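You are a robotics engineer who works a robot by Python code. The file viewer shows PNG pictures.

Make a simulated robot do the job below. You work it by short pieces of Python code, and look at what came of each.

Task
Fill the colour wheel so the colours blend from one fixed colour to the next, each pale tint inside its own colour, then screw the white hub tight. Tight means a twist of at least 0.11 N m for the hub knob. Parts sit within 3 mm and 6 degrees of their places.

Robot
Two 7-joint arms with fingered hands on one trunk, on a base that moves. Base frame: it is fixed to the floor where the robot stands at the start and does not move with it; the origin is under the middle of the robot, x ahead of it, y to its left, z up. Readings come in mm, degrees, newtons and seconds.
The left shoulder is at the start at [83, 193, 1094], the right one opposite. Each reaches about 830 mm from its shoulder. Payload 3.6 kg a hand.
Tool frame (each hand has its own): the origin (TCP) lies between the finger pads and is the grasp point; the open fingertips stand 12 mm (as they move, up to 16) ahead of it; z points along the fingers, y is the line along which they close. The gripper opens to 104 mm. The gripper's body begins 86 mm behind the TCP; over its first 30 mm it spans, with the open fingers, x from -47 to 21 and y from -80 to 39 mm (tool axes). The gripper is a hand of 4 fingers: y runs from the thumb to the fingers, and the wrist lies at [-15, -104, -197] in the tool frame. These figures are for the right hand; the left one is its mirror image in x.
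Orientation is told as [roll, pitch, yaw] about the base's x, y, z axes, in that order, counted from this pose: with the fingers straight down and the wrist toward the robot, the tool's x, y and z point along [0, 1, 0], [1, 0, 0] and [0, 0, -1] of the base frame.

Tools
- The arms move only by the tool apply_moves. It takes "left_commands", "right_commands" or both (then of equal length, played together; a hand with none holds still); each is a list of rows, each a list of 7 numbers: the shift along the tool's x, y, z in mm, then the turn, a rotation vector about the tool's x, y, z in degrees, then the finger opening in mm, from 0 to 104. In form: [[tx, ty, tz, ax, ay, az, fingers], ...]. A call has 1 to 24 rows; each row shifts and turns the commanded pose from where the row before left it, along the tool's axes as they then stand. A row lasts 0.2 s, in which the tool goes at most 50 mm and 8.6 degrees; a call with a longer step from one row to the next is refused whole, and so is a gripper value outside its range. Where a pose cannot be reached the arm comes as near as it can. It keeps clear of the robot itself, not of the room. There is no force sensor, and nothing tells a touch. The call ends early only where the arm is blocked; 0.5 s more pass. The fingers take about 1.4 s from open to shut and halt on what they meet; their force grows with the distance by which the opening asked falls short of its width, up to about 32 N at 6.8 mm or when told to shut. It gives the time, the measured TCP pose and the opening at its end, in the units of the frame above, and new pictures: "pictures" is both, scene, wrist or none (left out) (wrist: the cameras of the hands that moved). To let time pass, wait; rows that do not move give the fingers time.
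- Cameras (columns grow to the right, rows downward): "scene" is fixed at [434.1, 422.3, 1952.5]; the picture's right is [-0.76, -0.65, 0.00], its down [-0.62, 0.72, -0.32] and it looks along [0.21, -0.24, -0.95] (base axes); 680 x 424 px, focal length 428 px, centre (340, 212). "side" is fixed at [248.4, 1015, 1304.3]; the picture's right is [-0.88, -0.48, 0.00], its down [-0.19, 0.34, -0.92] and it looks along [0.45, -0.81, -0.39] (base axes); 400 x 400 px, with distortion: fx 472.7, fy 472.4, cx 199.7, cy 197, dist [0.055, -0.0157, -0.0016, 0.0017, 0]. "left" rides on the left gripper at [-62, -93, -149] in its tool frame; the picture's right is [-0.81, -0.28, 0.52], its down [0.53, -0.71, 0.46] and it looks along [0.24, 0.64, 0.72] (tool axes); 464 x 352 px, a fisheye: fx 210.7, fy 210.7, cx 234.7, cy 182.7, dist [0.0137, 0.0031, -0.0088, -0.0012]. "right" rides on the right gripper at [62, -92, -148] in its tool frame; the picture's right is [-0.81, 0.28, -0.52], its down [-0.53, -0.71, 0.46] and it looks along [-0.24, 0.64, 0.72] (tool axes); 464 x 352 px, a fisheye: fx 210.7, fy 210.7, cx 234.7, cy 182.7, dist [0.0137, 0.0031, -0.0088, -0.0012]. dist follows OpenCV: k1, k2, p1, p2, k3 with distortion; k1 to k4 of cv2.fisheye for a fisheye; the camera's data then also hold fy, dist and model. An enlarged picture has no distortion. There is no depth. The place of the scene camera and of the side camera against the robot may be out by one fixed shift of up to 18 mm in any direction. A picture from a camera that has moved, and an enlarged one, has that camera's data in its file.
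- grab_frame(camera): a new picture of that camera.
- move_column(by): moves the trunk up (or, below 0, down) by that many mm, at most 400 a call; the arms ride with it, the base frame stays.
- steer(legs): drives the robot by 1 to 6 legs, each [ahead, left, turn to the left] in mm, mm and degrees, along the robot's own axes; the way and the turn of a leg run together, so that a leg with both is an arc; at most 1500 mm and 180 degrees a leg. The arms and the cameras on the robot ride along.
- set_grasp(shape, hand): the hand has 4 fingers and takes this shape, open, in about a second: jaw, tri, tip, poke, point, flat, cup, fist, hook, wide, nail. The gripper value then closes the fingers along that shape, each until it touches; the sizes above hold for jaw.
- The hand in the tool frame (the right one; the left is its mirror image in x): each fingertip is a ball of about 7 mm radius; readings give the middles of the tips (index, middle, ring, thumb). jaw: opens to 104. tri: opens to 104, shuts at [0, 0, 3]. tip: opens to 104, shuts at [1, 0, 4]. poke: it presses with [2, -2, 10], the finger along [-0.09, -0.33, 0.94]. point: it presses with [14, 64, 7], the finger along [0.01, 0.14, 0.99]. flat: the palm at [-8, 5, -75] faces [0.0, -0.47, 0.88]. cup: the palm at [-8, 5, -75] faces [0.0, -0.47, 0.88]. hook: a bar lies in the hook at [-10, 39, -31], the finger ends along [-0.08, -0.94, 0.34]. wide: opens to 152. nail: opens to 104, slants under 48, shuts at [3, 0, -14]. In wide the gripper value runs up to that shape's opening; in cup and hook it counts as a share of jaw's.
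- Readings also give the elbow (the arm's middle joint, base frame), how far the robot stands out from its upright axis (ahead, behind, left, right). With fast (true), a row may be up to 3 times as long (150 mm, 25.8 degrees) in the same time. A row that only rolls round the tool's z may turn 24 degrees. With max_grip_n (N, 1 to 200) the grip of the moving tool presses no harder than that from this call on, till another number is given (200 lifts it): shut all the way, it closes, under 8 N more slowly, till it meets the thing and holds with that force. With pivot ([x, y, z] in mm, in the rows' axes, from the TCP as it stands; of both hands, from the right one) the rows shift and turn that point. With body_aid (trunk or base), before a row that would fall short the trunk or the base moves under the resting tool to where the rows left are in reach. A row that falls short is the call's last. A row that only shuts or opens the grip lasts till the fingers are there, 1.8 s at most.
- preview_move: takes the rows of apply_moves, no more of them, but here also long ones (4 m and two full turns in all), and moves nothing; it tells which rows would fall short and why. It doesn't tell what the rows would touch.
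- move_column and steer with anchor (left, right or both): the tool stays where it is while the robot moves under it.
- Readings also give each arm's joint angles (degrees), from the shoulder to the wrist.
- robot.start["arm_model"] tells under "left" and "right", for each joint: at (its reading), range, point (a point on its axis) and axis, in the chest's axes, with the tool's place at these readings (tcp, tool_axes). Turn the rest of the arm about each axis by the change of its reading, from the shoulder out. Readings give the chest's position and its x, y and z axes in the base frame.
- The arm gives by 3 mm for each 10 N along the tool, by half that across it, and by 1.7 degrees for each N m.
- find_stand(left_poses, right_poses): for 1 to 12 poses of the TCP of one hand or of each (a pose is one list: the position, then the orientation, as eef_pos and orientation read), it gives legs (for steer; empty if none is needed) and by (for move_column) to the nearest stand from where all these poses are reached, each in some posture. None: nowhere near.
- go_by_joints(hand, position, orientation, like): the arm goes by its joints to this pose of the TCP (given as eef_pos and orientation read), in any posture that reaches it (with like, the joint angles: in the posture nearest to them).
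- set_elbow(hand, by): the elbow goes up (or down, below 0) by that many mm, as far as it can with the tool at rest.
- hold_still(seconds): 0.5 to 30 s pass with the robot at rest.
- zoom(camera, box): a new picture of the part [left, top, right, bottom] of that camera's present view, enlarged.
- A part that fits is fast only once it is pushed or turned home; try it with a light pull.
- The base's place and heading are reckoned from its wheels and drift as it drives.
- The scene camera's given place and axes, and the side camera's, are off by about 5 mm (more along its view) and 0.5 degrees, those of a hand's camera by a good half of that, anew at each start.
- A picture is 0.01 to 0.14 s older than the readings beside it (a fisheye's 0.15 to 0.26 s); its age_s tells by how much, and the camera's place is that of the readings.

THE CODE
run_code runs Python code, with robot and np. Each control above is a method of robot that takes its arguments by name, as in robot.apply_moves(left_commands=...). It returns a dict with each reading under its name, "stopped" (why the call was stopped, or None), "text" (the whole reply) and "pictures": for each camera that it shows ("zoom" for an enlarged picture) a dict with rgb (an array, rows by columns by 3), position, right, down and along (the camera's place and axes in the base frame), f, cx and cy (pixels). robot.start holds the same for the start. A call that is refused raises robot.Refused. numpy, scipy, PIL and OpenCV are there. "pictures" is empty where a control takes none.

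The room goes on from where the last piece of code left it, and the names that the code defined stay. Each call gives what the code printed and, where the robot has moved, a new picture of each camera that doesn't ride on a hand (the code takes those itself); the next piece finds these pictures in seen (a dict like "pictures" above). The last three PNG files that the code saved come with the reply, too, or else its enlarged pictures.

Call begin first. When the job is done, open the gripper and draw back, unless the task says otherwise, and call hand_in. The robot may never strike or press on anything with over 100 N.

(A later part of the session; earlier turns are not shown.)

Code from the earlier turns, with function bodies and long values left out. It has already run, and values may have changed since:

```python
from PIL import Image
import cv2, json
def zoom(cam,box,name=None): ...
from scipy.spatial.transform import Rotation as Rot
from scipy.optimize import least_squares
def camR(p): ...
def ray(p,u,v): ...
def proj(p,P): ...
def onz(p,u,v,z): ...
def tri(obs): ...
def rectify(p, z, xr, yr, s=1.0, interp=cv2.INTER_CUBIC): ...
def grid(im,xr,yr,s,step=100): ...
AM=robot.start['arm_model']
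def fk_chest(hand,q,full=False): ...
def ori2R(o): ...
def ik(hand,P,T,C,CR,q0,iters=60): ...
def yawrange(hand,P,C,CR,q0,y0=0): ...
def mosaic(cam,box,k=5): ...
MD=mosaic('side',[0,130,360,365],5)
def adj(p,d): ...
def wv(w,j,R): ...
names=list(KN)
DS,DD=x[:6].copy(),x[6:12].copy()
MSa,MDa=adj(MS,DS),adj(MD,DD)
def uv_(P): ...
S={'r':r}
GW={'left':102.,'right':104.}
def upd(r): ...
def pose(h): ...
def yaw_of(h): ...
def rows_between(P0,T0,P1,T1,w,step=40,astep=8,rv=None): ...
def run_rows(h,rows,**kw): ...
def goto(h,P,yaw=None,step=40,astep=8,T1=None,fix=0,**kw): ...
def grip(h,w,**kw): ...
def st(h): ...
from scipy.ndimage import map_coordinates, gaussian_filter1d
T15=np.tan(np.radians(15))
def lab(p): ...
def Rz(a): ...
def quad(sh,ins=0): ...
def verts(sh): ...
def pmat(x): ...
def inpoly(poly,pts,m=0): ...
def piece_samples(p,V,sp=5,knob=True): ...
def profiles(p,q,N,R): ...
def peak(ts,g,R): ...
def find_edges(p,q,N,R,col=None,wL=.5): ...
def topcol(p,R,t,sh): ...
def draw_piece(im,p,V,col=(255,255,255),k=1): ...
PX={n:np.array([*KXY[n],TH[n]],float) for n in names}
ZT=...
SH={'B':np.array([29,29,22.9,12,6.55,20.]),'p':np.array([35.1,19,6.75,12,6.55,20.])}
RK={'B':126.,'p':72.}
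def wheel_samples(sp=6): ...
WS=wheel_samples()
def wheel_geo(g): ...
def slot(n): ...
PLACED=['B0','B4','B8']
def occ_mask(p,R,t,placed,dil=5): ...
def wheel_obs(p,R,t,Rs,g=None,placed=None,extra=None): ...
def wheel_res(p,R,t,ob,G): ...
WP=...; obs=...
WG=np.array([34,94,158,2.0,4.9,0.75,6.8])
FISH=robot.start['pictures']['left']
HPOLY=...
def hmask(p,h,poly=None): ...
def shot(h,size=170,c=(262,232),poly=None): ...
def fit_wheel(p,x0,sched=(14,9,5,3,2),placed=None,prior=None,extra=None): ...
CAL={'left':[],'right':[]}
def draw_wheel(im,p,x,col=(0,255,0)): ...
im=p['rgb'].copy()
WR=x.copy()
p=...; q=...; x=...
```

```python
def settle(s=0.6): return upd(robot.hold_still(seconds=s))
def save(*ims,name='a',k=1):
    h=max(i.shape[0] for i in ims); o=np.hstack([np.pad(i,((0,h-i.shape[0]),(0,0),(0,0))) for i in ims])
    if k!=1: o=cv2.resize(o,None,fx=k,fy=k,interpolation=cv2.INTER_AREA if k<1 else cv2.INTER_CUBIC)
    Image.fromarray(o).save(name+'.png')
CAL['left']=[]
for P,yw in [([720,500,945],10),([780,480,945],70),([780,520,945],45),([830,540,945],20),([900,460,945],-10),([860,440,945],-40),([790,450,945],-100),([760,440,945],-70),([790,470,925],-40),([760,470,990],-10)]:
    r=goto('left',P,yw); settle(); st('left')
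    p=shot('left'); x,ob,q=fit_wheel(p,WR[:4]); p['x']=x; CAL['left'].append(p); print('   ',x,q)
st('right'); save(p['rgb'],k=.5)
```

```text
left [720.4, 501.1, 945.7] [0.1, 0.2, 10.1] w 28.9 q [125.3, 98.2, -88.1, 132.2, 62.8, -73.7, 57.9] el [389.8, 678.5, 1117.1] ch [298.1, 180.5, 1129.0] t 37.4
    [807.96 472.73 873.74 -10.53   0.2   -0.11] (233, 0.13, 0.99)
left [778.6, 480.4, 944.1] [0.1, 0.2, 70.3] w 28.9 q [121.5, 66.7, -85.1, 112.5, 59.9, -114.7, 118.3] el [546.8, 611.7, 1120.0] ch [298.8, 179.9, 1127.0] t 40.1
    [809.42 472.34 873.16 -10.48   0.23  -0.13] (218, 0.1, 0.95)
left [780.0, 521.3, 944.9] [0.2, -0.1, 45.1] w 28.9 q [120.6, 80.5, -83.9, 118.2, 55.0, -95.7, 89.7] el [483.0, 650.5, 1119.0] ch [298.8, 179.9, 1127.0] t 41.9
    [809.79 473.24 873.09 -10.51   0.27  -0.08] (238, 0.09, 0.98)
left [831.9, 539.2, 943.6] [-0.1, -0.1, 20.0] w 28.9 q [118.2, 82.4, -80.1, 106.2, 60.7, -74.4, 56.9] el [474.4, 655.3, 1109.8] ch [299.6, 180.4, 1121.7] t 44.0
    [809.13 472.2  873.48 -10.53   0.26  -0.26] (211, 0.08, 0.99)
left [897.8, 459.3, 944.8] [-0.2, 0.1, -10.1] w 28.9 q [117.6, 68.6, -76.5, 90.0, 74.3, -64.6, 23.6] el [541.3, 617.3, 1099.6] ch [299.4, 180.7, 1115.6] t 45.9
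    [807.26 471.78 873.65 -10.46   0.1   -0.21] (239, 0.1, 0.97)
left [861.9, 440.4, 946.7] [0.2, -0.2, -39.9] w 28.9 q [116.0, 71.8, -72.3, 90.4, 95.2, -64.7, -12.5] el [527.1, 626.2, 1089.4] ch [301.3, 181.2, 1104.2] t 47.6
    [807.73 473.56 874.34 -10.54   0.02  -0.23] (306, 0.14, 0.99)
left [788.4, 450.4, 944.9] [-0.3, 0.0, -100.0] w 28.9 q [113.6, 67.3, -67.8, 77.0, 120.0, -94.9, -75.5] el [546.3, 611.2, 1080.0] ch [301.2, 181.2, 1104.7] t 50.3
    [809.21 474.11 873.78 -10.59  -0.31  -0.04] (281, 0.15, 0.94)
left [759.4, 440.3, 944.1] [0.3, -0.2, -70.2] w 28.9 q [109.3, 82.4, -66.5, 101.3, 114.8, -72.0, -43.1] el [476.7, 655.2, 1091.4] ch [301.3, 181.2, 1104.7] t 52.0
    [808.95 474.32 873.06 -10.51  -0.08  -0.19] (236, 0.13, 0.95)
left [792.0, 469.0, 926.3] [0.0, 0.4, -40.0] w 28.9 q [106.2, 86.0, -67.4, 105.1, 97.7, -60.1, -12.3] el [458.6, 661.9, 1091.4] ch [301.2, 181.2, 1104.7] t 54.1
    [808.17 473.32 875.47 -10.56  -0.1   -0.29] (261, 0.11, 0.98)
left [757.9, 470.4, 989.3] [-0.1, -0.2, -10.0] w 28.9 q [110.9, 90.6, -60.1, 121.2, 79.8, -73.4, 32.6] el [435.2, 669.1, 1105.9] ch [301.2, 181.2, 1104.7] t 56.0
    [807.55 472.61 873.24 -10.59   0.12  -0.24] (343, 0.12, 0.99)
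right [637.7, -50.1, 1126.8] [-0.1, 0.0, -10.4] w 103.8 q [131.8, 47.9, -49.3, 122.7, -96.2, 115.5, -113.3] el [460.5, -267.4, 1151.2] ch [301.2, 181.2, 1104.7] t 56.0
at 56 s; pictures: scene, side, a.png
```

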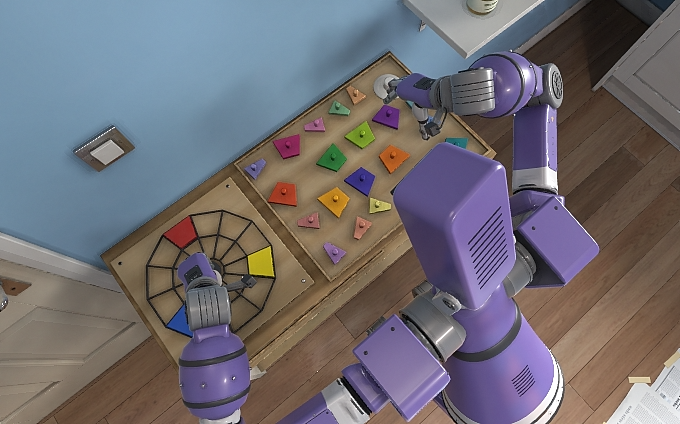

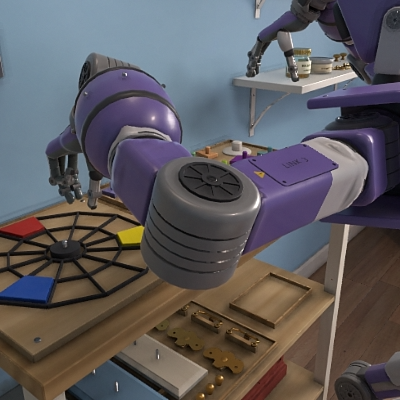

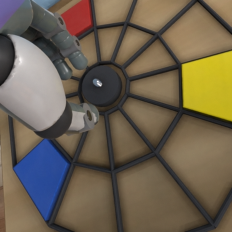

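```python
for P,o in [([780,470,970],[0,-25,-10]),([780,470,970],[22,0,-10]),([780,470,970],[-22,0,-10]),([800,470,970],[0,15,-10])]:
    r=goto('left',P,T1=ori2R(o)); settle(); st('left')
    p=shot('left'); x,ob,q=fit_wheel(p,WR[:4]); p['x']=x; CAL['left'].append(p); print('   ',x,q)
goto('left',[780,440,970],-10); settle()
HE={'left':np.zeros(6),'right':np.zeros(6)}
def corr(p,d=None):
    # correction in the camera's own axes
    d=HE[p['hand']] if d is None else d
    Rc=camR(p).T; q=dict(p); Rn=Rc@Rot.from_rotvec(d[3:6],degrees=True).as_matrix()
    q['position']=np.array(p['position'])+Rc@d[:3]; q['right'],q['down'],q['along']=Rn.T; return q
def he_res(x,L):
    e=[]; Rw,tw=pmat(x[6:10])
    for p in L:
        Rm,tm=pmat(p['x']); Rc=camR(p).T; q=corr(p,x[:6]); Rq=camR(q).T
        A=Rq@Rc.T; Rm2=A@Rm; 
        P=p['tool'][0]*[1,1,0]+[0,0,890]; loc=Rm.T@(P-tm)
        e+=[(A@(P-p['position'])+q['position']-(Rw@loc+tw))/.6,Rot.from_matrix(Rm2@Rw.T).as_rotvec(degrees=True)/.08]
    return np.concatenate(e+[x[:3]/3,x[3:6]/.3])
s=least_squares(he_res,np.r_[np.zeros(6),WR[:4]],args=(CAL['left'],)); print(s.x, np.sqrt(np.diag(np.linalg.inv(s.jac.T@s.jac))))
print(s.fun[:-6].reshape(-1,6)*[.6,.6,.6,.08,.08,.08])
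HE['left']=s.x[:6]; WR=s.x[6:10]
```

```text
left [782.1, 470.3, 969.5] [-0.1, -25.0, -10.0] w 29.0 q [108.8, 103.3, -75.4, 132.5, 48.3, -39.0, 52.7] el [370.7, 681.4, 1111.4] ch [302.6, 179.1, 1103.9] t 57.9
    [808.57 472.76 873.68 -10.5    0.12  -0.26] (388, 0.11, 1.0)
left [779.1, 469.7, 969.4] [21.9, 0.2, -10.2] w 29.0 q [111.0, 79.7, -64.5, 125.8, 56.7, -88.2, 35.3] el [487.9, 648.7, 1090.3] ch [301.6, 181.1, 1108.9] t 59.9
    [809.02 472.1  874.05 -10.75   0.04  -0.27] (272, 0.09, 1.0)
left [779.4, 469.2, 972.1] [-21.5, 0.0, -9.9] w 29.0 q [104.6, 92.9, -63.1, 108.0, 101.5, -56.7, 21.5] el [423.0, 674.3, 1107.0] ch [301.6, 181.0, 1108.9] t 62.1
    [807.92 473.7  874.11 -10.43   0.08  -0.08] (357, 0.15, 0.98)
left [799.7, 470.9, 969.0] [-0.2, 15.0, -9.9] w 29.0 q [111.7, 73.3, -60.2, 100.1, 80.7, -89.5, 25.1] el [515.8, 629.7, 1089.2] ch [301.5, 181.1, 1108.9] t 63.9
    [808.28 473.52 874.31 -10.54   0.03  -0.32] (298, 0.11, 0.97)
[ -1.42  -0.53   1.41  -0.08   0.27   0.09 809.24 473.22 873.29 -10.68] [0.47 0.44 0.6  0.05 0.05 0.07 0.25 0.25 0.8  0.09]
[[-0.49 -0.05 -0.17  0.04  0.09  0.  ]
 [-0.06  0.08 -0.75 -0.03 -0.17  0.06]
 [ 0.68  0.96 -0.57  0.02 -0.    0.03]
 [ 0.38 -0.17  0.06  0.07 -0.08  0.01]
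 [-0.91 -0.76  0.15  0.02  0.03  0.07]
 [-0.34  0.23  0.7   0.08  0.02 -0.  ]
 [ 0.34 -0.15  0.04 -0.06  0.03 -0.05]
 [ 0.63  0.17 -0.89  0.1  -0.    0.03]
 [ 0.08 -0.15  1.56 -0.04 -0.03 -0.02]
 [-0.86 -0.42 -0.85  0.04  0.01 -0.05]
 [ 0.38 -0.16  0.29  0.12 -0.02 -0.  ]
 [ 0.67 -0.6   0.33 -0.03  0.01 -0.12]
 [-0.28  0.42 -0.   -0.01  0.09  0.04]
 [-0.23  0.58  0.11 -0.08 -0.07  0.03]]
at 65 s; pictures: scene, side, 132_zoom.png, 135_zoom.png, 138_zoom.png
```

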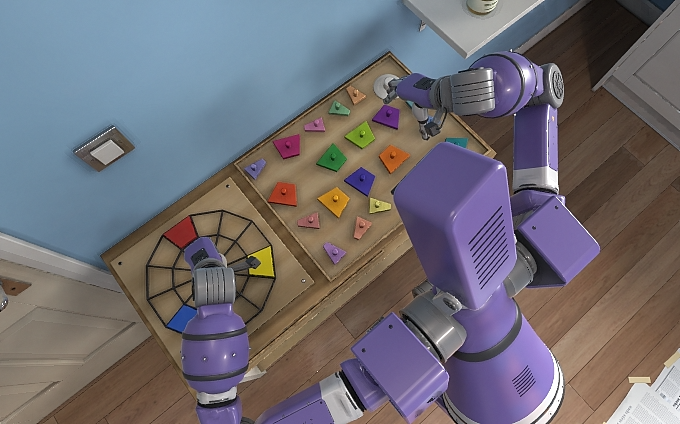

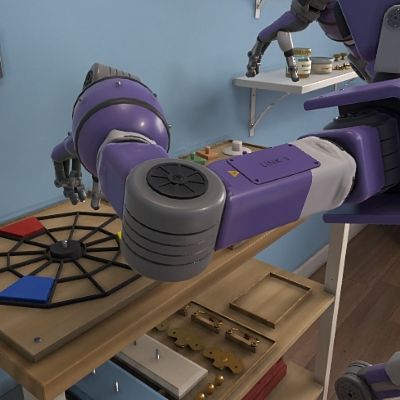

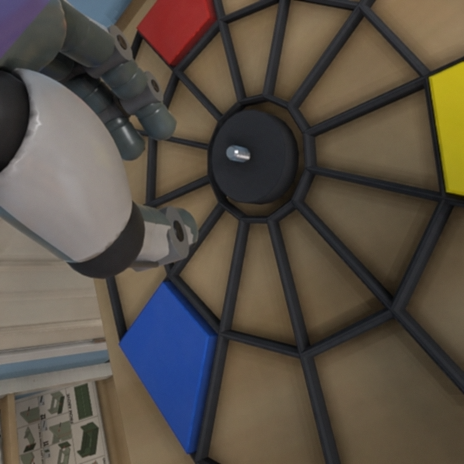

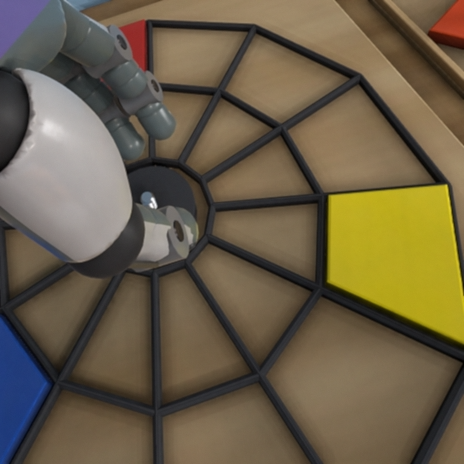

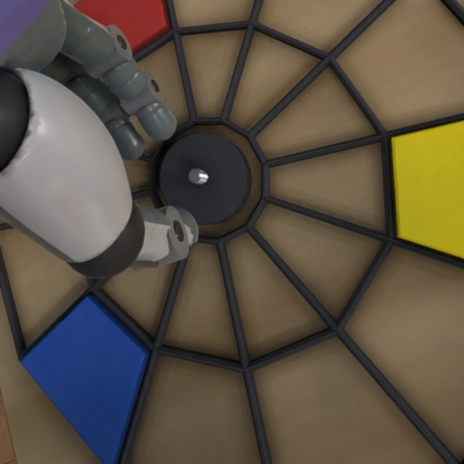

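```python
def w2r(P,yaw=None):
    d=WR[3]-WP[3]; Q=Rz(d)@(np.array(P,float)-WP[:3])/1.0026+WR[:3]
    return Q if yaw is None else np.r_[Q,yaw+d]
PR={n:w2r([*PX[n][:2],ZT],PX[n][2]) for n in names}
def wrap(a): return (a+180)%360-180
def target(n,w=None):
    w=WR if w is None else w; R,t=pmat(w); sl=slot(n); return np.r_[R@sl[:3]+t,wrap(w[3]+sl[3])]
for n in sorted(names,key=lambda n:(n[0],int(n[1:]))): print(n,PR[n],uv_(PR[n][:3])[:2],target(n),round(wrap(target(n)[3]-PR[n][3])))
def cshot(h,size=130,c=(250,228),poly=None): return corr(shot(h,size,c,poly))
def fit_piece(ps,n,x0,sched=(16,10,6,3,2),pw=(10,10,2,10,.3,.3),knob=True,usecol=True):
    if isinstance(ps,dict): ps=[ps]
    sh=SH[n[0]]; V0=verts(sh); x=np.r_[x0,0,0][:6].astype(float); xs=x.copy(); pw=np.array(pw,float)
    for R_ in sched:
        R,t=pmat(x); V=V0@R.T+t; obs=[]
        for p in ps:
            I,J,s_,N,isk,q=piece_samples(p,V,4,knob); col=topcol(p,R,t,sh) if usecol else None
            e,ok,b=find_edges(p,q,N,R_,col); obs.append((I[ok],J[ok],s_[ok,None],N[ok],e[ok]))
        def res(x):
            R,t=pmat(x); V=V0@R.T+t; e=[]
            for p,(I,J,s_,N,E) in zip(ps,obs):
                uv=proj(p,V); e.append(((uv[I]*(1-s_)+uv[J]*s_-E)*N).sum(1))
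            return np.concatenate(e+[(x-xs)/pw*.5])
        s=least_squares(res,x,loss='cauchy' if R_<7 else 'soft_l1',f_scale=max(.5,R_/6)); x=s.x
    e=np.abs(s.fun[:-6]); return x,obs,(len(e),round(float(np.median(e)),2),round(float((e<.8).mean()),2))
def ov(p,n=None,x=None,w=None,obs=None):
    im=p['rgb'].copy()
    if n is not None: R,t=pmat(x); draw_piece(im,p,verts(SH[n[0]])@R.T+t)
    if w is not None: draw_wheel(im,p,w)
    if obs is not None:
        for e in obs[4]: cv2.circle(im,(int(e[0]*16),int(e[1]*16)),14,(0,255,255),-1,cv2.LINE_AA,4)
    return im
n='B3'
goto('left',[*PR[n][:2],970],60); goto('left',[*PR[n][:2],925],60); settle(); st('left')
p=cshot('left'); x,obs,q=fit_piece(p,n,PR[n]); print(x,q,x[:4]-PR[n])
save(p['rgb'],ov(p,n,x,obs=obs[0]))
```

```text
B1 [809.04 199.17 866.27 120.85] [761.81 337.43] [904.79 391.09 873.29 -40.68] -162
B2 [653.16 -69.29 866.27 174.9 ] [655.23  45.87] [850.92 354.32 873.29 -70.68] 114
B3 [691.85 126.89 866.27  86.5 ] [659.05 245.79] [ 785.89  349.41  873.29 -100.68] 173
B5 [757.76 -66.14 866.27 -11.63] [757.67  67.24] [ 690.34  431.54  873.29 -160.68] -149
B6 [773.77  38.48 866.27   3.29] [755.15 173.05] [685.43 496.58 873.29 169.32] 166
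B7 [ 538.03 -201.84  866.27 -156.78] [ 565.02 -104.75] [713.7  555.36 873.29 139.32] -64
B9 [674.66  36.19 866.27  93.98] [657.97 153.48] [832.6  597.04 873.29  79.32] -15
B10 [ 740.78 -165.11  866.27  107.69] [758.23 -33.17] [891.38 568.77 873.29  49.32] -58
B11 [892.24  89.17 866.27 -33.56] [862.94 243.66] [928.15 514.9  873.29  19.32] 53
p0 [ 703.17  212.24  866.27 -133.73] [655.28 331.8 ] [880.   459.87 873.29 -10.68] 123
p1 [593.8  138.37 866.27 -74.92] [560.5  239.97] [863.84 426.29 873.29 -40.68] 34
p2 [ 854.01 -157.58  866.27  169.5 ] [868.41  -5.98] [833.06 405.28 873.29 -70.68] 120
p3 [ 555.64  -44.    866.27 -102.54] [554.79  53.73] [ 795.9   402.47  873.29 -100.68] 2
p4 [597.3   69.15 866.27  36.13] [576.04 172.42] [ 762.31  418.62  873.29 -130.68] -167
p5 [ 545.48 -103.55  866.27   89.02] [555.18  -6.67] [ 741.3   449.41  873.29 -160.68] 110
p6 [865.99 -90.55 866.27  16.95] [868.49  62.12] [738.49 486.57 873.29 169.32] 152
p7 [ 696.73 -243.02  866.27 -178.26] [ 728.47 -117.58] [754.65 520.16 873.29 139.32] -42
p8 [ 632.16 -222.61  866.27  -77.63] [ 661.32 -108.76] [785.43 541.17 873.29 109.32] -173
p9 [918.96 198.05 866.27  87.27] [870.24 355.53] [822.59 543.97 873.29  79.32] -8
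p10 [600.57 237.36 866.27 177.4 ] [549.88 338.61] [856.18 527.82 873.29  49.32] -128
p11 [ 876.63  -11.18  866.27 -126.8 ] [865.1  142.12] [877.19 497.04 873.29  19.32] 146
left [691.7, 125.5, 924.3] [0.3, 0.0, 59.5] w 29.0 q [145.3, 6.0, -108.9, 101.4, 96.8, -105.2, 158.6] el [641.1, 316.6, 1209.1] ch [301.2, 179.8, 1108.3] t 69.1
[707.96 125.38 866.28 109.63  -0.     0.  ] (27, 1.01, 0.44) [16.1  -1.51  0.01 23.12]
at 69 s; pictures: scene, side, a.png
```

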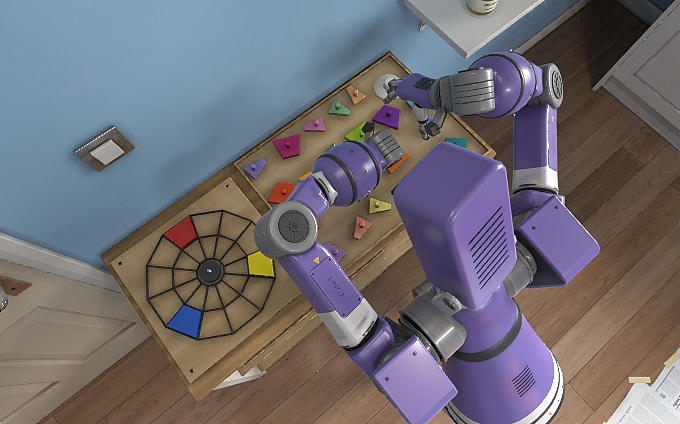

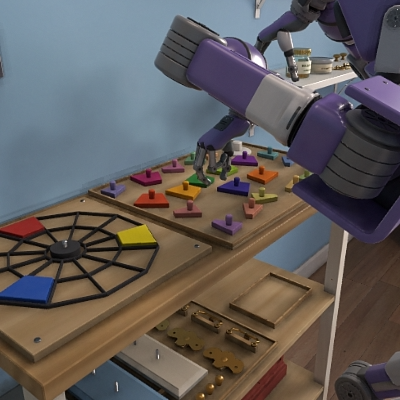

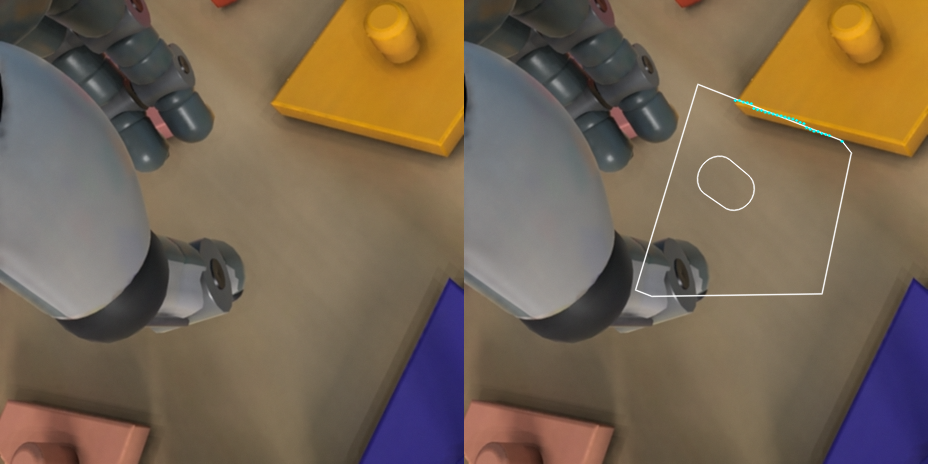

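```python
print(S['r']['text'])
r=goto('left',[692,126,1000],step=20); print(r['text']); settle()
p=robot.grab_frame(camera='left')['pictures']['left']
z=zoom('side',[85,130,285,260]); z2=cshot('left',220,(250,200))
save(p['rgb'],z['rgb'],z2['rgb'])
```

```text
clock: 69.1
left_eef_pos: [691.7, 125.5, 924.3]
left_orientation: [0.3, 0.0, 59.5]
left_width: 29.0
left_shape: tri
left_fingertips: [[-9.2, 21.5, 3.7], [9.0, 21.9, 4.3], [25.1, -7.2, -54.4], [-0.2, -23.2, 3.4]]
left_joint angles: [145.3, 6.0, -108.9, 101.4, 96.8, -105.2, 158.6]
left_elbow: [641.1, 316.6, 1209.1]
right_eef_pos: [637.7, -50.1, 1126.8]
right_orientation: [-0.1, 0.0, -10.4]
right_width: 103.8
right_shape: jaw
right_fingertips: [[5.4, 58.5, 3.1], [-10.5, 59.1, 3.4], [-27.5, 59.1, 0.1], [0.4, -58.8, 1.8]]
right_joint angles: [131.1, 47.9, -49.0, 123.0, -96.5, 115.6, -113.2]
right_elbow: [461.3, -265.9, 1148.4]
trunk travel left (down, up): [-329.0, 207.0]
robot x, y, heading: [236.8, 191.0, -10.5]
stands out: [514.0, 278.0, 260.0, 484.0]
chest position: [301.2, 179.8, 1108.3]
chest axes: [[0.8269, -0.1521, -0.5414], [0.1808, 0.9835, 0.0], [0.5325, -0.0979, 0.8408]]
clock: 70.2
left_eef_pos: [692.8, 127.1, 1000.7]
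left_orientation: [-0.2, 0.4, 59.5]
left_width: 29.0
left_shape: tri
left_fingertips: [[-9.2, 21.5, 3.7], [9.0, 21.9, 4.3], [25.1, -7.2, -54.4], [-0.2, -23.2, 3.4]]
left_joint angles: [152.7, 7.8, -103.8, 99.1, 102.4, -110.5, 153.3]
left_elbow: [623.6, 332.4, 1249.3]
right_eef_pos: [637.7, -50.1, 1126.9]
right_orientation: [-0.1, 0.0, -10.4]
right_width: 103.8
right_shape: jaw
right_fingertips: [[5.4, 58.5, 3.1], [-10.5, 59.1, 3.4], [-27.5, 59.1, 0.1], [0.4, -58.8, 1.8]]
right_joint angles: [131.2, 47.8, -49.0, 122.9, -96.5, 115.6, -113.2]
right_elbow: [462.2, -266.9, 1148.6]
left joints allow a turn about the tool's z of: [300.0, -60.0]
trunk travel left (down, up): [-329.0, 207.0]
robot x, y, heading: [236.8, 191.0, -10.5]
stands out: [513.0, 279.0, 263.0, 484.0]
chest position: [301.2, 179.8, 1108.0]
chest axes: [[0.8268, -0.152, -0.5416], [0.1809, 0.9835, 0.0], [0.5326, -0.098, 0.8407]]
at 71 s; pictures: scene, side, a.png
```

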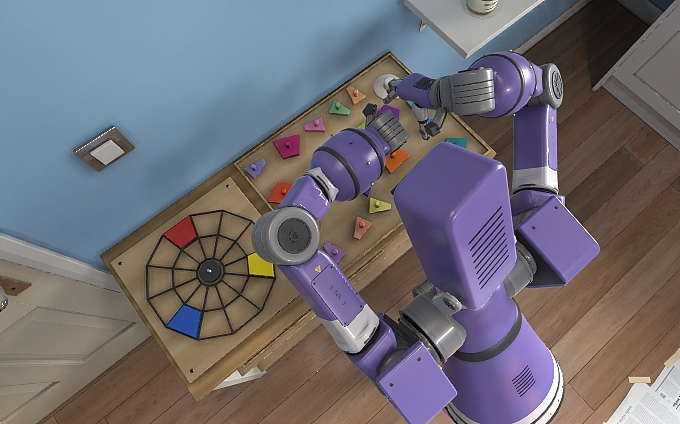

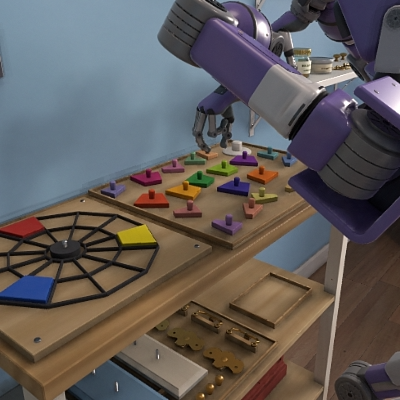

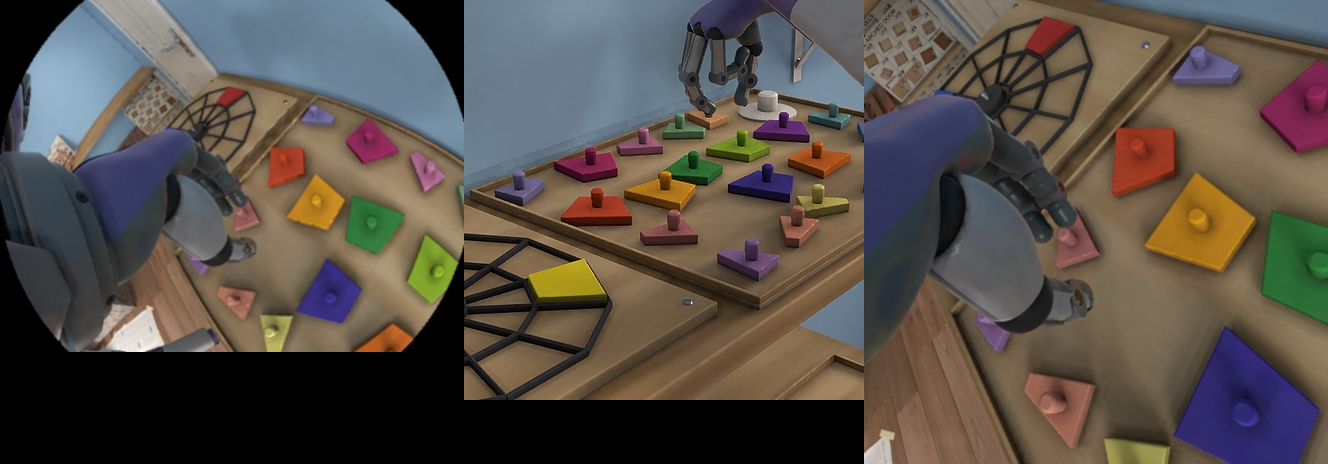

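```python
def extra_text(r):
    keys=('clock','left_','right_','trunk','robot x','stands','chest','left joints','right joints')
    return [l for l in r['text'].split('\n') if l and not l.startswith(keys)]
P0,T0=pose('left'); rows=rows_between(P0,T0,np.array([780,440,1000.]),ori2R([0,0,-10]),GW['left'],25,6)
for row in rows:
    r=run_rows('left',[row]); st('left'); 
    if extra_text(r): print(extra_text(r))
goto('left',[780,440,970],-10,step=15); st('left')
P0,T0=pose('left'); rows=rows_between(P0,T0,np.array([692,127,970.]),ori2R([0,0,60]),GW['left'],40,8)
pv=robot.preview_move(left_commands=rows); print(pv)
```

```text
left [699.6, 150.6, 999.5] [-0.2, 0.4, 54.2] w 29.0 q [153.2, 13.2, -103.9, 105.0, 98.8, -109.0, 148.6] el [628.3, 362.4, 1249.0] ch [301.3, 179.9, 1108.0] t 71.5
left [706.5, 174.7, 1001.2] [-0.2, 0.3, 49.0] w 29.0 q [153.6, 19.1, -104.1, 110.6, 95.0, -107.5, 143.4] el [629.5, 391.9, 1246.1] ch [301.2, 179.8, 1108.0] t 72.1
left [712.1, 199.9, 999.8] [-0.2, 0.2, 43.7] w 29.0 q [155.1, 24.6, -105.5, 115.4, 91.8, -104.9, 137.5] el [620.1, 423.6, 1247.9] ch [301.0, 180.7, 1107.4] t 72.7
left [719.0, 223.1, 1001.8] [-0.1, 0.1, 38.2] w 29.0 q [155.6, 30.9, -105.8, 119.6, 87.7, -103.1, 130.4] el [613.6, 455.1, 1241.1] ch [302.1, 179.7, 1108.1] t 73.5
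left [727.1, 246.3, 1001.4] [0.0, 0.1, 33.2] w 29.0 q [155.8, 37.2, -106.2, 123.0, 83.7, -101.0, 123.2] el [606.7, 491.6, 1233.9] ch [302.1, 179.5, 1108.1] t 74.3
left [732.4, 270.1, 998.9] [0.0, 0.1, 27.3] w 29.0 q [157.2, 43.7, -107.8, 125.9, 80.4, -97.4, 114.5] el [592.2, 519.2, 1228.6] ch [302.1, 179.8, 1108.2] t 75.2
left [739.9, 294.2, 1000.5] [0.1, 0.1, 22.2] w 29.0 q [155.8, 50.6, -106.6, 127.6, 76.5, -95.5, 105.3] el [577.8, 549.1, 1208.4] ch [300.5, 179.8, 1109.5] t 75.9
left [747.5, 320.8, 999.8] [0.0, 0.0, 16.9] w 29.0 q [153.7, 57.6, -103.9, 128.6, 73.6, -93.7, 95.0] el [561.8, 579.1, 1188.6] ch [301.3, 180.1, 1108.4] t 76.6
left [754.1, 343.1, 1000.7] [0.2, 0.0, 11.5] w 29.0 q [151.4, 64.3, -101.3, 128.5, 71.7, -90.5, 84.0] el [542.5, 606.1, 1170.7] ch [301.5, 179.6, 1108.6] t 77.4
left [759.7, 367.1, 998.2] [-0.1, -0.2, 6.2] w 29.0 q [150.9, 70.4, -100.7, 127.8, 71.5, -86.0, 73.4] el [523.1, 625.1, 1157.7] ch [301.5, 179.7, 1108.6] t 78.2
left [767.3, 391.5, 1000.9] [0.2, 0.2, 0.8] w 29.0 q [150.3, 75.3, -99.9, 125.4, 72.8, -81.8, 61.5] el [499.9, 641.5, 1143.5] ch [301.6, 179.6, 1108.6] t 79.0
left [772.1, 416.7, 1000.8] [0.2, 0.0, -4.7] w 29.0 q [149.6, 79.9, -98.9, 122.6, 75.5, -77.7, 49.5] el [485.4, 650.5, 1131.9] ch [301.1, 178.4, 1107.3] t 79.8
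left [780.0, 440.9, 1002.4] [0.3, 0.1, -10.0] w 29.0 q [148.7, 82.8, -98.1, 118.3, 79.1, -74.2, 37.3] el [469.0, 657.5, 1122.6] ch [302.1, 180.4, 1108.5] t 80.5
left [779.0, 439.9, 967.1] [-0.5, -0.1, -10.0] w 29.0 q [144.5, 84.6, -99.7, 120.2, 75.6, -69.3, 38.9] el [465.6, 658.1, 1114.0] ch [302.0, 180.4, 1108.5] t 81.6
{'stopped': None, 'text': 'every row is in reach\nleft fingertips at the last pose, as now bent (base frame): [[712.0, 140.0, 965.0], [696.0, 149.0, 966.0], [668.0, 132.0, 1024.0], [681.0, 106.0, 966.0]]', 'every row is in reach': '', 'left fingertips at the last pose, as now bent (base frame)': [[712.0, 140.0, 965.0], [696.0, 149.0, 966.0], [668.0, 132.0, 1024.0], [681.0, 106.0, 966.0]], 'pictures': {}}
at 82 s; pictures: scene, side
```

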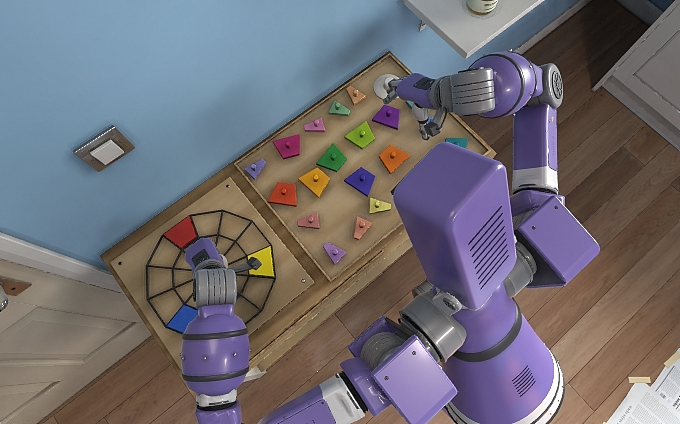

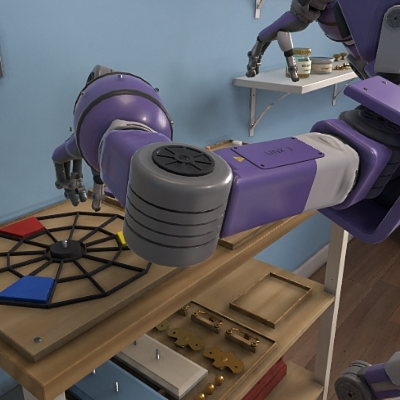

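```python
r=upd(robot.move_column(by=130)); print(r['text'])
settle()
z=adj(zoom('scene',[240,120,410,275]),DS); 
PX['B3'][:2]=onz(adj(seen['scene'],DS),315,181,900)[:2]
ims=z['rgb'].copy()
best=None
for dy in (-40,-20,0,20,40):
    x,obs,q=fit_piece(z,'B3',[*PX['B3'][:2],ZT,87+dy],(12,8,5,3,2),pw=(10,10,.1,20,.01,.01))
    if best is None or q[0]*q[2]>best[1][0]*best[1][2]: best=(x,q)
print(best); PX['B3']=best[0][[0,1,3]]
for n in ['B3','B1','B6','B9','p0','p1','p4','p10','B11','p9']:
    x,obs,q=fit_piece(z,n,[*PX[n][:2],ZT,PX[n][2]],(5,3,2),pw=(10,10,.1,20,.01,.01)); print(n,x[[0,1,3]]-PX[n],q)
    R,t=pmat(x); draw_piece(ims,z,verts(SH[n[0]])@R.T+t)
PR['B3']=w2r([*PX['B3'][:2],ZT],PX['B3'][2]); print(PR['B3'])
save(ims)
```

```text
clock: 83.9
left_eef_pos: [779.8, 438.5, 1096.7]
left_orientation: [-0.2, 0.0, -10.0]
left_width: 29.0
left_shape: tri
left_fingertips: [[-9.2, 21.5, 3.7], [9.0, 21.9, 4.3], [25.1, -7.2, -54.4], [-0.2, -23.2, 3.4]]
left_joint angles: [87.9, 77.4, -50.1, 114.5, 70.9, -76.3, 35.5]
left_elbow: [465.9, 652.9, 1208.2]
right_eef_pos: [638.3, -50.1, 1256.8]
right_orientation: [-0.1, 0.0, -10.4]
right_width: 103.7
right_shape: jaw
right_fingertips: [[5.4, 58.5, 3.1], [-10.5, 59.1, 3.4], [-27.5, 59.1, 0.1], [0.4, -58.8, 1.8]]
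right_joint angles: [119.4, 46.8, -51.0, 118.4, -100.8, 113.2, -117.5]
right_elbow: [439.7, -255.3, 1275.5]
trunk travel left (down, up): [-459.0, 77.0]
robot x, y, heading: [236.8, 190.9, -10.5]
stands out: [548.0, 260.0, 562.0, 479.0]
chest position: [272.2, 185.4, 1238.0]
chest axes: [[0.9108, -0.1674, -0.3774], [0.1808, 0.9835, 0.0001], [0.3711, -0.0683, 0.9261]]
(array([778.82, 123.88, 878.03,  87.6 ,  -0.  ,  -0.  ]), (65, 0.12, 0.83))
B3 [-0.05 -0.19 -0.4 ] (64, 0.22, 0.81)
B1 [ 1.25 -0.86 -0.5 ] (61, 0.34, 0.9)
B6 [ 1.11 -0.59 -0.12] (58, 0.11, 0.88)
B9 [ 0.78 -0.56  0.16] (60, 0.14, 0.97)
p0 [ 2.06 -1.75  1.81] (44, 0.89, 0.48)
p1 [ 0.74 -0.32  0.47] (43, 0.26, 0.93)
p4 [ 2.14 -1.21 -0.55] (43, 0.34, 0.58)
p10 [ 0.76 -0.23 -0.24] (46, 0.13, 0.91)
B11 [ 1.03 -0.38 -0.06] (57, 0.13, 0.88)
p9 [ 1.03 -0.39 -1.36] (41, 0.1, 0.88)
[769.95 115.63 866.27  86.98]
at 85 s; pictures: scene, side, a.png
```

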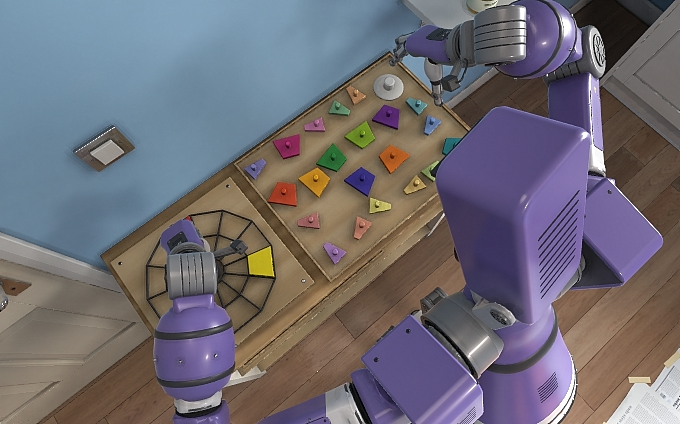

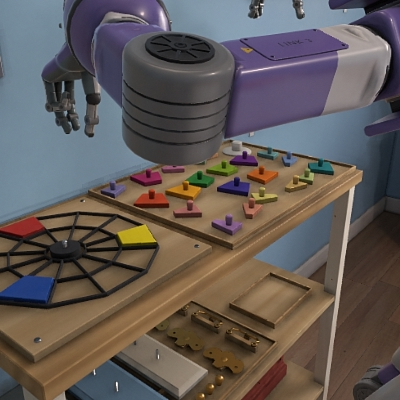

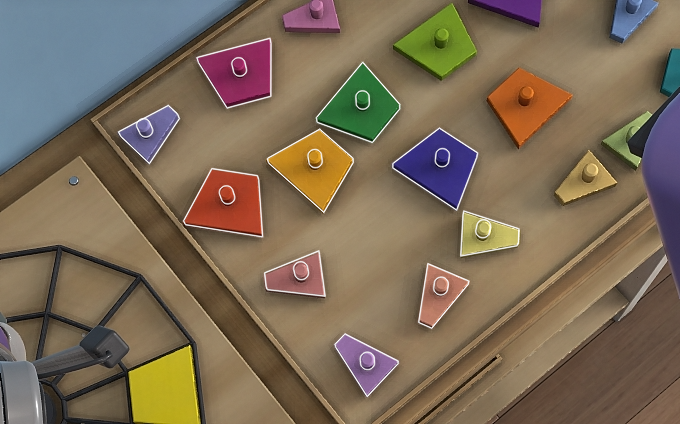

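```python
def chest(): r=S['r']; return np.array(r['chest position']),np.array(r['chest axes']).T
def yawrange2(hand,P,C,CR,q0,y0=-10):
    q,ok=ik(hand,P,ori2R([0,0,y0]),C,CR,q0,150)
    if not ok: return None
    out=[]
    for s in (-1,1):
        qq=q.copy(); y=y0
        while abs(y-y0)<150:
            qq,ok=ik(hand,P,ori2R([0,0,y+s*10]),C,CR,qq)
            if not ok or qq[3]<25: break
            y+=s*10
        out.append(y)
    return out
C,CR=chest(); qL=[90,60,-50,100,70,-70,30]; qR=[90,60,-50,100,-70,70,-100]
for du in (0,40):
    print('du',du); Cc=C+Rz(-10.5)@[du,0,0]
    for n in sorted(names,key=lambda n:(n[0],int(n[1:]))):
        print(n,round(wrap(target(n)[3]-PR[n][3])),'pickL',yawrange2('left',[*PR[n][:2],895],Cc,CR,qL),'pickR',yawrange2('right',[*PR[n][:2],895],Cc,CR,qR),'place',yawrange2('left',[*target(n)[:2],902],Cc,CR,qL))
    print('hub',yawrange2('right',[*w2r([814.8,-237.6,890])[:2],895],Cc,CR,qR),yawrange2('left',[*WR[:2],905],Cc,CR,qL))
```

```text
du 0
B1 -162 pickL [-130, 110] pickR [-60, 40] place [-70, 90]
B2 114 pickL [-140, 20] pickR [-160, 40] place [-110, 120]
B3 172 pickL [-140, 100] pickR [-110, 40] place [-160, 120]
B5 -149 pickL [-100, 10] pickR [-140, 30] place [-160, 100]
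B6 166 pickL [-120, 60] pickR [-120, 40] place [-160, 110]
B7 -64 pickL None pickR [-160, 90] place [-160, 130]
B9 -15 pickL [-160, 90] pickR [-160, 50] place [-60, 130]
B10 -58 pickL None pickR [-150, 10] place [-40, 100]
B11 53 pickL [-70, 30] pickR [-40, 20] place [-40, 80]
p0 123 pickL [-160, 80] pickR [-90, 60] place [-70, 110]
p1 34 pickL [-160, 50] pickR [-160, 70] place [-90, 120]
p2 120 pickL None pickR [-80, 0] place [-110, 140]
p3 2 pickL [-160, 20] pickR None place [-160, 130]
p4 -167 pickL [-160, 50] pickR [-160, 60] place [-160, 120]
p5 110 pickL [-160, -10] pickR None place [-160, 120]
p6 152 pickL None pickR [-80, 10] place [-160, 120]
p7 -42 pickL None pickR [-160, 0] place [-160, 140]
p8 -173 pickL None pickR [-160, 10] place [-120, 140]
p9 -8 pickL [-70, 50] pickR None place [-90, 140]
p10 -128 pickL None pickR [-160, 100] place [-70, 120]
p11 146 pickL [-50, 0] pickR [-70, 20] place [-70, 110]
hub [-100, 0] [-120, 140]
du 40
B1 -162 pickL [-160, 110] pickR [-70, 50] place [-90, 110]
B2 114 pickL [-160, 20] pickR [-160, 40] place [-140, 130]
B3 172 pickL [-160, 100] pickR [-130, 50] place [-160, 100]
B5 -149 pickL [-120, 20] pickR [-160, 30] place [-160, 90]
B6 166 pickL [-140, 80] pickR [-160, 40] place [-160, 110]
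B7 -64 pickL None pickR [-20, 90] place [-160, 130]
B9 -15 pickL [-160, 70] pickR [-160, 60] place [-80, 140]
B10 -58 pickL None pickR [-160, 20] place [-60, 120]
B11 53 pickL [-90, 50] pickR [-70, 30] place [-60, 100]
p0 123 pickL [-160, 70] pickR [-110, 80] place [-100, 130]
p1 34 pickL [-160, 30] pickR [-160, 80] place [-120, 140]
p2 120 pickL None pickR [-110, 10] place [-160, 130]
p3 2 pickL [-160, 10] pickR None place [-160, 110]
p4 -167 pickL [-160, 40] pickR [-160, 0] place [-160, 110]
p5 110 pickL [-160, -10] pickR None place [-160, 110]
p6 152 pickL None pickR [-100, 20] place [-160, 120]
p7 -42 pickL None pickR [-160, 10] place [-160, 130]
p8 -173 pickL None pickR [-160, 10] place [-160, 140]
p9 -8 pickL [-90, 70] pickR [-20, 30] place [-110, 140]
p10 -128 pickL None pickR [-160, 120] place [-90, 140]
p11 146 pickL [-80, 20] pickR [-90, 20] place [-90, 130]
hub [-130, 0] [-160, 130]
at 85 s; pictures: none, as the robot has not moved
```

```python
RG=np.array(AM['left']['range'])
class Halt(Exception): pass
def fly(h,P,yaw,step=28,astep=6,chunk=3,verbose=False,tol=5):
    P0,_=pose(h); y0=yaw_of(h); P=np.array(P,float)
    n=int(max(1,np.ceil(np.linalg.norm(P-P0)/step),np.ceil(abs(yaw-y0)/astep))); i=0; worst=99
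    while i<n:
        j=min(n,i+chunk); Pj=P0+(P-P0)*j/n; Tj=ori2R([0,0,y0+(yaw-y0)*j/n]); Pc,Tc=pose(h); q0=np.array(S['r'][h+'_joint angles'])
        rows=rows_between(Pc,Tc,Pj,Tj,GW[h],step*1.1,min(8.4,astep*1.1))
        r=run_rows(h,rows); Pc,Tc=pose(h); q=np.array(r[h+'_joint angles']); ex=extra_text(r)
        e=np.linalg.norm(Pc-Pj); ea=np.linalg.norm(Rot.from_matrix(Tc.T@Tj).as_rotvec(degrees=True)); mg=np.minimum(q-RG[:,0],RG[:,1]-q)
        if verbose: st(h)
        if r['stopped'] or e>tol or ea>3 or ex: st(h); raise Halt(f'fly off by {e:.1f} mm {ea:.1f} deg {ex} {r["stopped"]}')
        if np.abs(q-q0).max()>45: print('big joint change',q0,q)
        worst=min(worst,mg.min()); i=j
    if worst<4: print('near a joint limit',round(worst,1),q)
    return r
def rel(h,d,rv=(0,0,0),step=10,astep=4,pivot=None,**kw):
    # shift d and turn rv given in the base frame, about pivot (base frame point; default TCP)
    P0,T0=pose(h); Rm=Rot.from_rotvec(np.array(rv,float),degrees=True).as_matrix(); c=P0 if pivot is None else np.array(pivot,float)
    P1=c+Rm@(P0-c)+np.array(d,float)
    r=run_rows(h,rows_between(P0,T0,P1,Rm@T0,GW[h],step,astep),**kw)
    if extra_text(r): print(extra_text(r))
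    return r
n='B9'
fly('left',[780,440,990],-10); 
fly('left',[*PR[n][:2],990],-10,verbose=True); fly('left',[*PR[n][:2],925],-10); settle(); st('left')
p=cshot('left'); x,obs,q=fit_piece(p,n,PR[n]); print(x,q,x[:4]-PR[n])
save(p['rgb'],ov(p,n,x,obs=obs[0]))
```

```text
left [758.5, 357.6, 990.6] [0.0, -0.3, -9.9] w 29.0 q [75.4, 68.7, -56.1, 123.7, 49.3, -73.0, 54.0] el [491.5, 630.6, 1160.2] ch [272.1, 185.4, 1238.0] t 87.2
left [738.3, 278.1, 988.0] [0.0, -0.3, -9.9] w 29.0 q [78.5, 55.3, -60.0, 127.0, 42.2, -85.6, 63.5] el [538.3, 579.2, 1134.4] ch [272.0, 185.5, 1238.4] t 88.3
left [716.7, 198.0, 989.6] [0.2, 0.3, -9.7] w 29.0 q [81.8, 39.9, -64.6, 125.3, 37.6, -96.7, 70.8] el [580.2, 507.9, 1112.0] ch [271.3, 186.3, 1237.5] t 89.2
left [695.7, 116.2, 990.4] [-0.2, 0.2, -10.3] w 29.0 q [84.5, 24.7, -69.1, 119.7, 33.5, -103.4, 76.5] el [605.7, 428.8, 1102.8] ch [273.0, 186.9, 1236.6] t 90.4
left [672.4, 35.8, 990.3] [0.2, -0.1, -10.3] w 29.0 q [88.4, 10.0, -75.5, 109.5, 32.1, -105.4, 82.7] el [611.9, 345.4, 1113.3] ch [271.3, 186.6, 1238.3] t 91.5
left [676.4, 36.8, 924.0] [-0.1, 0.2, -9.9] w 29.0 q [85.9, 11.9, -83.9, 105.8, 28.3, -96.4, 87.2] el [609.4, 354.8, 1102.5] ch [271.5, 186.7, 1237.9] t 93.0
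[674.87  35.74 866.85  94.16   0.02   1.08] (136, 0.08, 0.99) [ 0.21 -0.45  0.58  0.17]
at 93 s; pictures: scene, side, a.png
```

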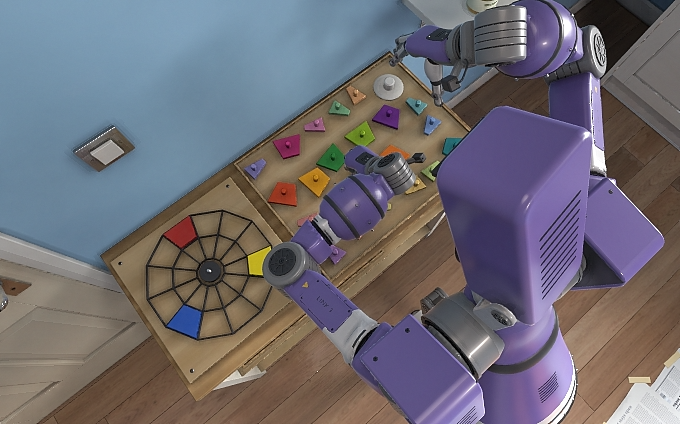

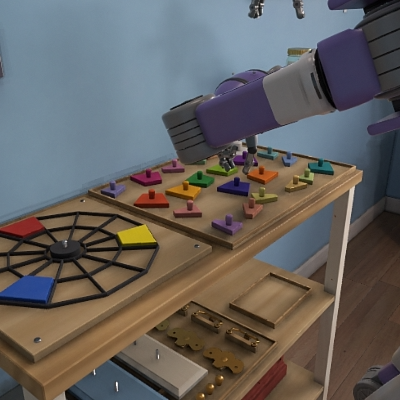

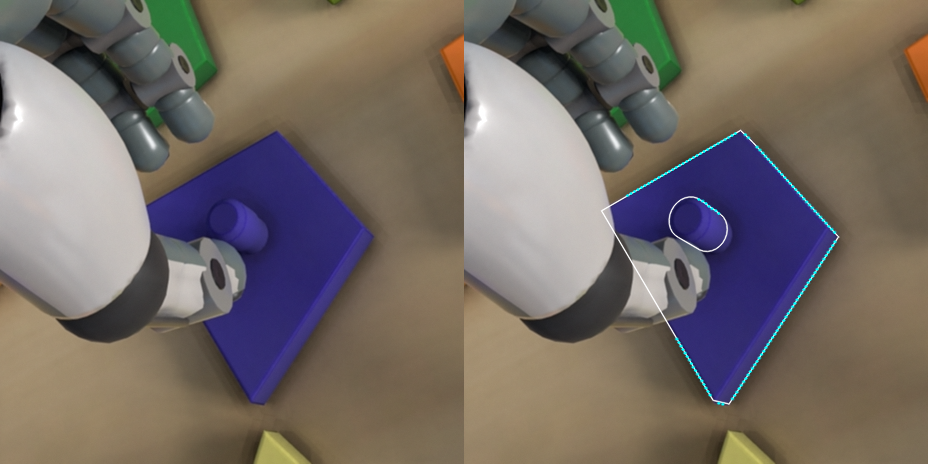

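```python
FLAT=(10,10,1.0,10,.02,.02)
def in_tool(p,x):
    P,T=p['tool']; R,t=pmat(x); return T.T@(t+R@[0,0,23]-P),T.T@R
x,obs,q=fit_piece(p,n,PR[n],pw=FLAT); print(x,q)
P,T=pose('left'); goal=x[:3]+[0,0,26.5]-T[:,1]*1.0
rel('left',[goal[0]-P[0],goal[1]-P[1],0]); rel('left',[0,0,goal[2]-P[2]],step=10); settle(); st('left')
p1=cshot('left',120); x1,obs1,q=fit_piece(p1,n,x,pw=FLAT); print(x1,q,in_tool(p1,x1)[0])
r=grip('left',0,max_grip_n=10); settle(); st('left'); print(S['r']['left_fingertips'],extra_text(r))
p2=cshot('left',120); x2,obs2,q=fit_piece(p2,n,x1,pw=(5,5,2,5,2,2)); print(x2,q,in_tool(p2,x2)[0])
c=proj(adj(robot.start['pictures']['side'],DD),[684,43,905])[0]
zs=zoom('side',[c[0]-34,c[1]-40,c[0]+34,c[1]+28])
save(ov(p1,n,x1),ov(p2,n,x2,obs=obs2[0]),zs['rgb'])
```

```text
[674.87  35.74 866.83  94.15   0.     1.07] (136, 0.08, 0.99)
left [674.4, 36.2, 894.2] [-0.1, 0.2, -9.9] w 29.0 q [83.1, 11.8, -85.9, 103.7, 25.0, -93.6, 87.7] el [599.2, 356.8, 1082.2] ch [271.5, 186.7, 1237.9] t 95.3
[675.42  34.51 866.36  94.03  -0.     1.07] (122, 0.09, 0.94) [-1.4   1.74  4.84]
left [674.4, 36.2, 894.2] [-0.1, 0.2, -9.9] w 5.6 q [83.1, 11.8, -85.9, 103.7, 25.0, -93.6, 87.7] el [599.2, 356.8, 1082.2] ch [271.5, 186.7, 1237.9] t 97.2
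[[-9.1, 7.2, 3.2], [9.2, 9.7, 3.9], [24.9, -6.0, -63.3], [0.5, -12.2, 3.0]] []
[674.02  33.68 866.9   96.65  -1.58   1.21] (121, 0.04, 0.96) [-1.83  0.44  4.32]
at 97 s; pictures: scene, side, a.png
```

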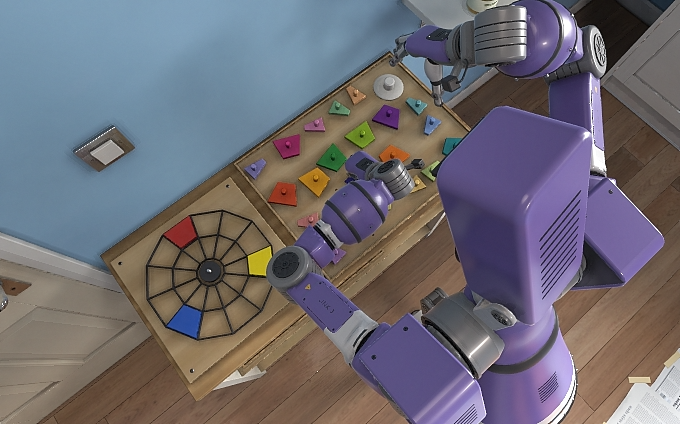

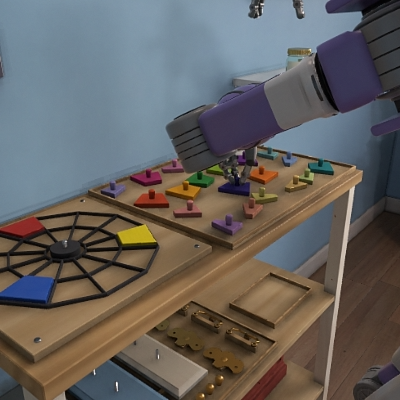

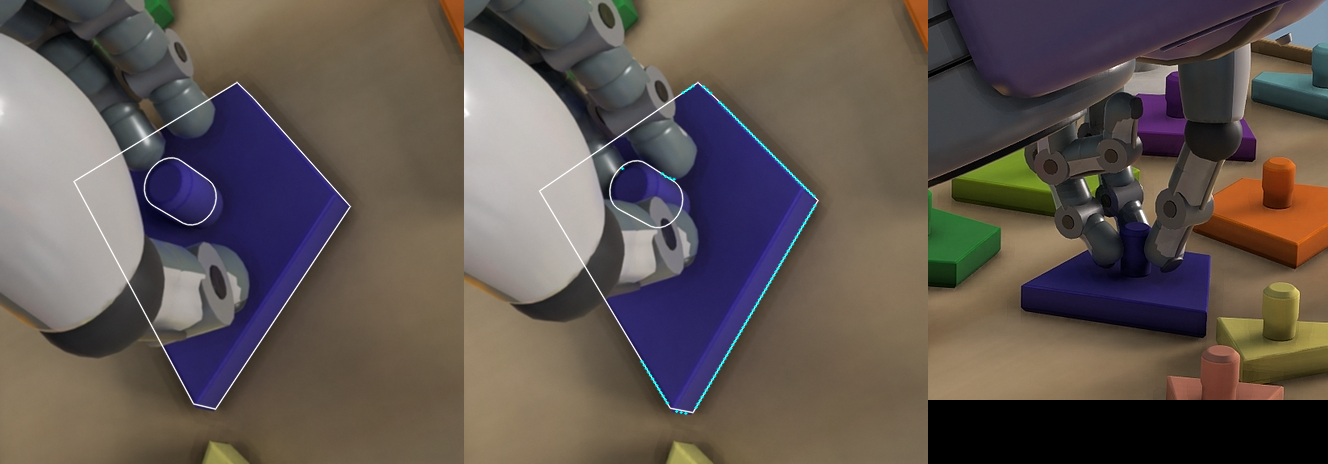

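```python
rel('left',[0,0,16],step=4); rel('left',[0,0,24],step=8); settle(); st('left'); print(S['r']['left_fingertips'])
p3=cshot('left',120); xg=x2.copy(); xg[2]+=40
x3,obs3,q=fit_piece(p3,n,xg,pw=(5,5,5,5,4,4)); print(x3,q,in_tool(p3,x3)[0])
def r2w(P): return Rz(WP[3]-WR[3])@(np.array(P,float)-WR[:3])*1.0026+WP[:3]
def fixed_cam_r(p,D):
    # fixed camera expressed in the robot's frame
    q=adj(p,D); Rm=Rz(WR[3]-WP[3]); q['position']=w2r(q['position'])
    for k in('right','down','along'): q[k]=Rm@q[k]
    return q
def sideshot(P,size=68):
    c=proj(fixed_cam_r(robot.start['pictures']['side'],DD),P)[0]; c=np.clip(c,size/2,400-size/2)
    return fixed_cam_r(zoom('side',[c[0]-size/2,c[1]-size/2,c[0]+size/2,c[1]+size/2]),DD)
def sceneshot(P,size=72):
    c=proj(fixed_cam_r(robot.start['pictures']['scene'],DS),P)[0]
    return fixed_cam_r(zoom('scene',[c[0]-size*.8,c[1]-size/2,c[0]+size*.8,c[1]+size/2]),DS)
zs=sideshot(x3[:3]+[0,0,15])
xs,_,q=fit_piece(zs,n,x3,pw=(5,5,5,5,4,4)); print(xs,q)
raw=robot.grab_frame(camera='left')['pictures']['left']['rgb']
save(ov(p3,n,x3,obs=obs3[0]),ov(zs,n,x3),cv2.resize(raw[150:266,160:276],None,fx=4,fy=4,interpolation=cv2.INTER_CUBIC))
```

```text
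left [674.9, 35.8, 933.3] [-0.1, 0.2, -9.9] w 5.3 q [86.5, 11.6, -83.0, 106.7, 29.0, -97.9, 87.0] el [607.1, 356.0, 1100.1] ch [271.4, 185.7, 1238.9] t 100.0
[[-8.4, 7.5, 3.8], [8.2, 9.3, 4.5], [24.1, -4.7, -66.1], [-0.4, -11.9, 3.4]]
[673.31  34.26 904.    93.42  -2.31   2.17] (124, 0.07, 0.94) [-0.72 -0.58  6.34]
[671.06  36.9  905.85  93.34  -2.13   0.95] (111, 0.06, 0.87)
at 100 s; pictures: scene, side, a.png
```

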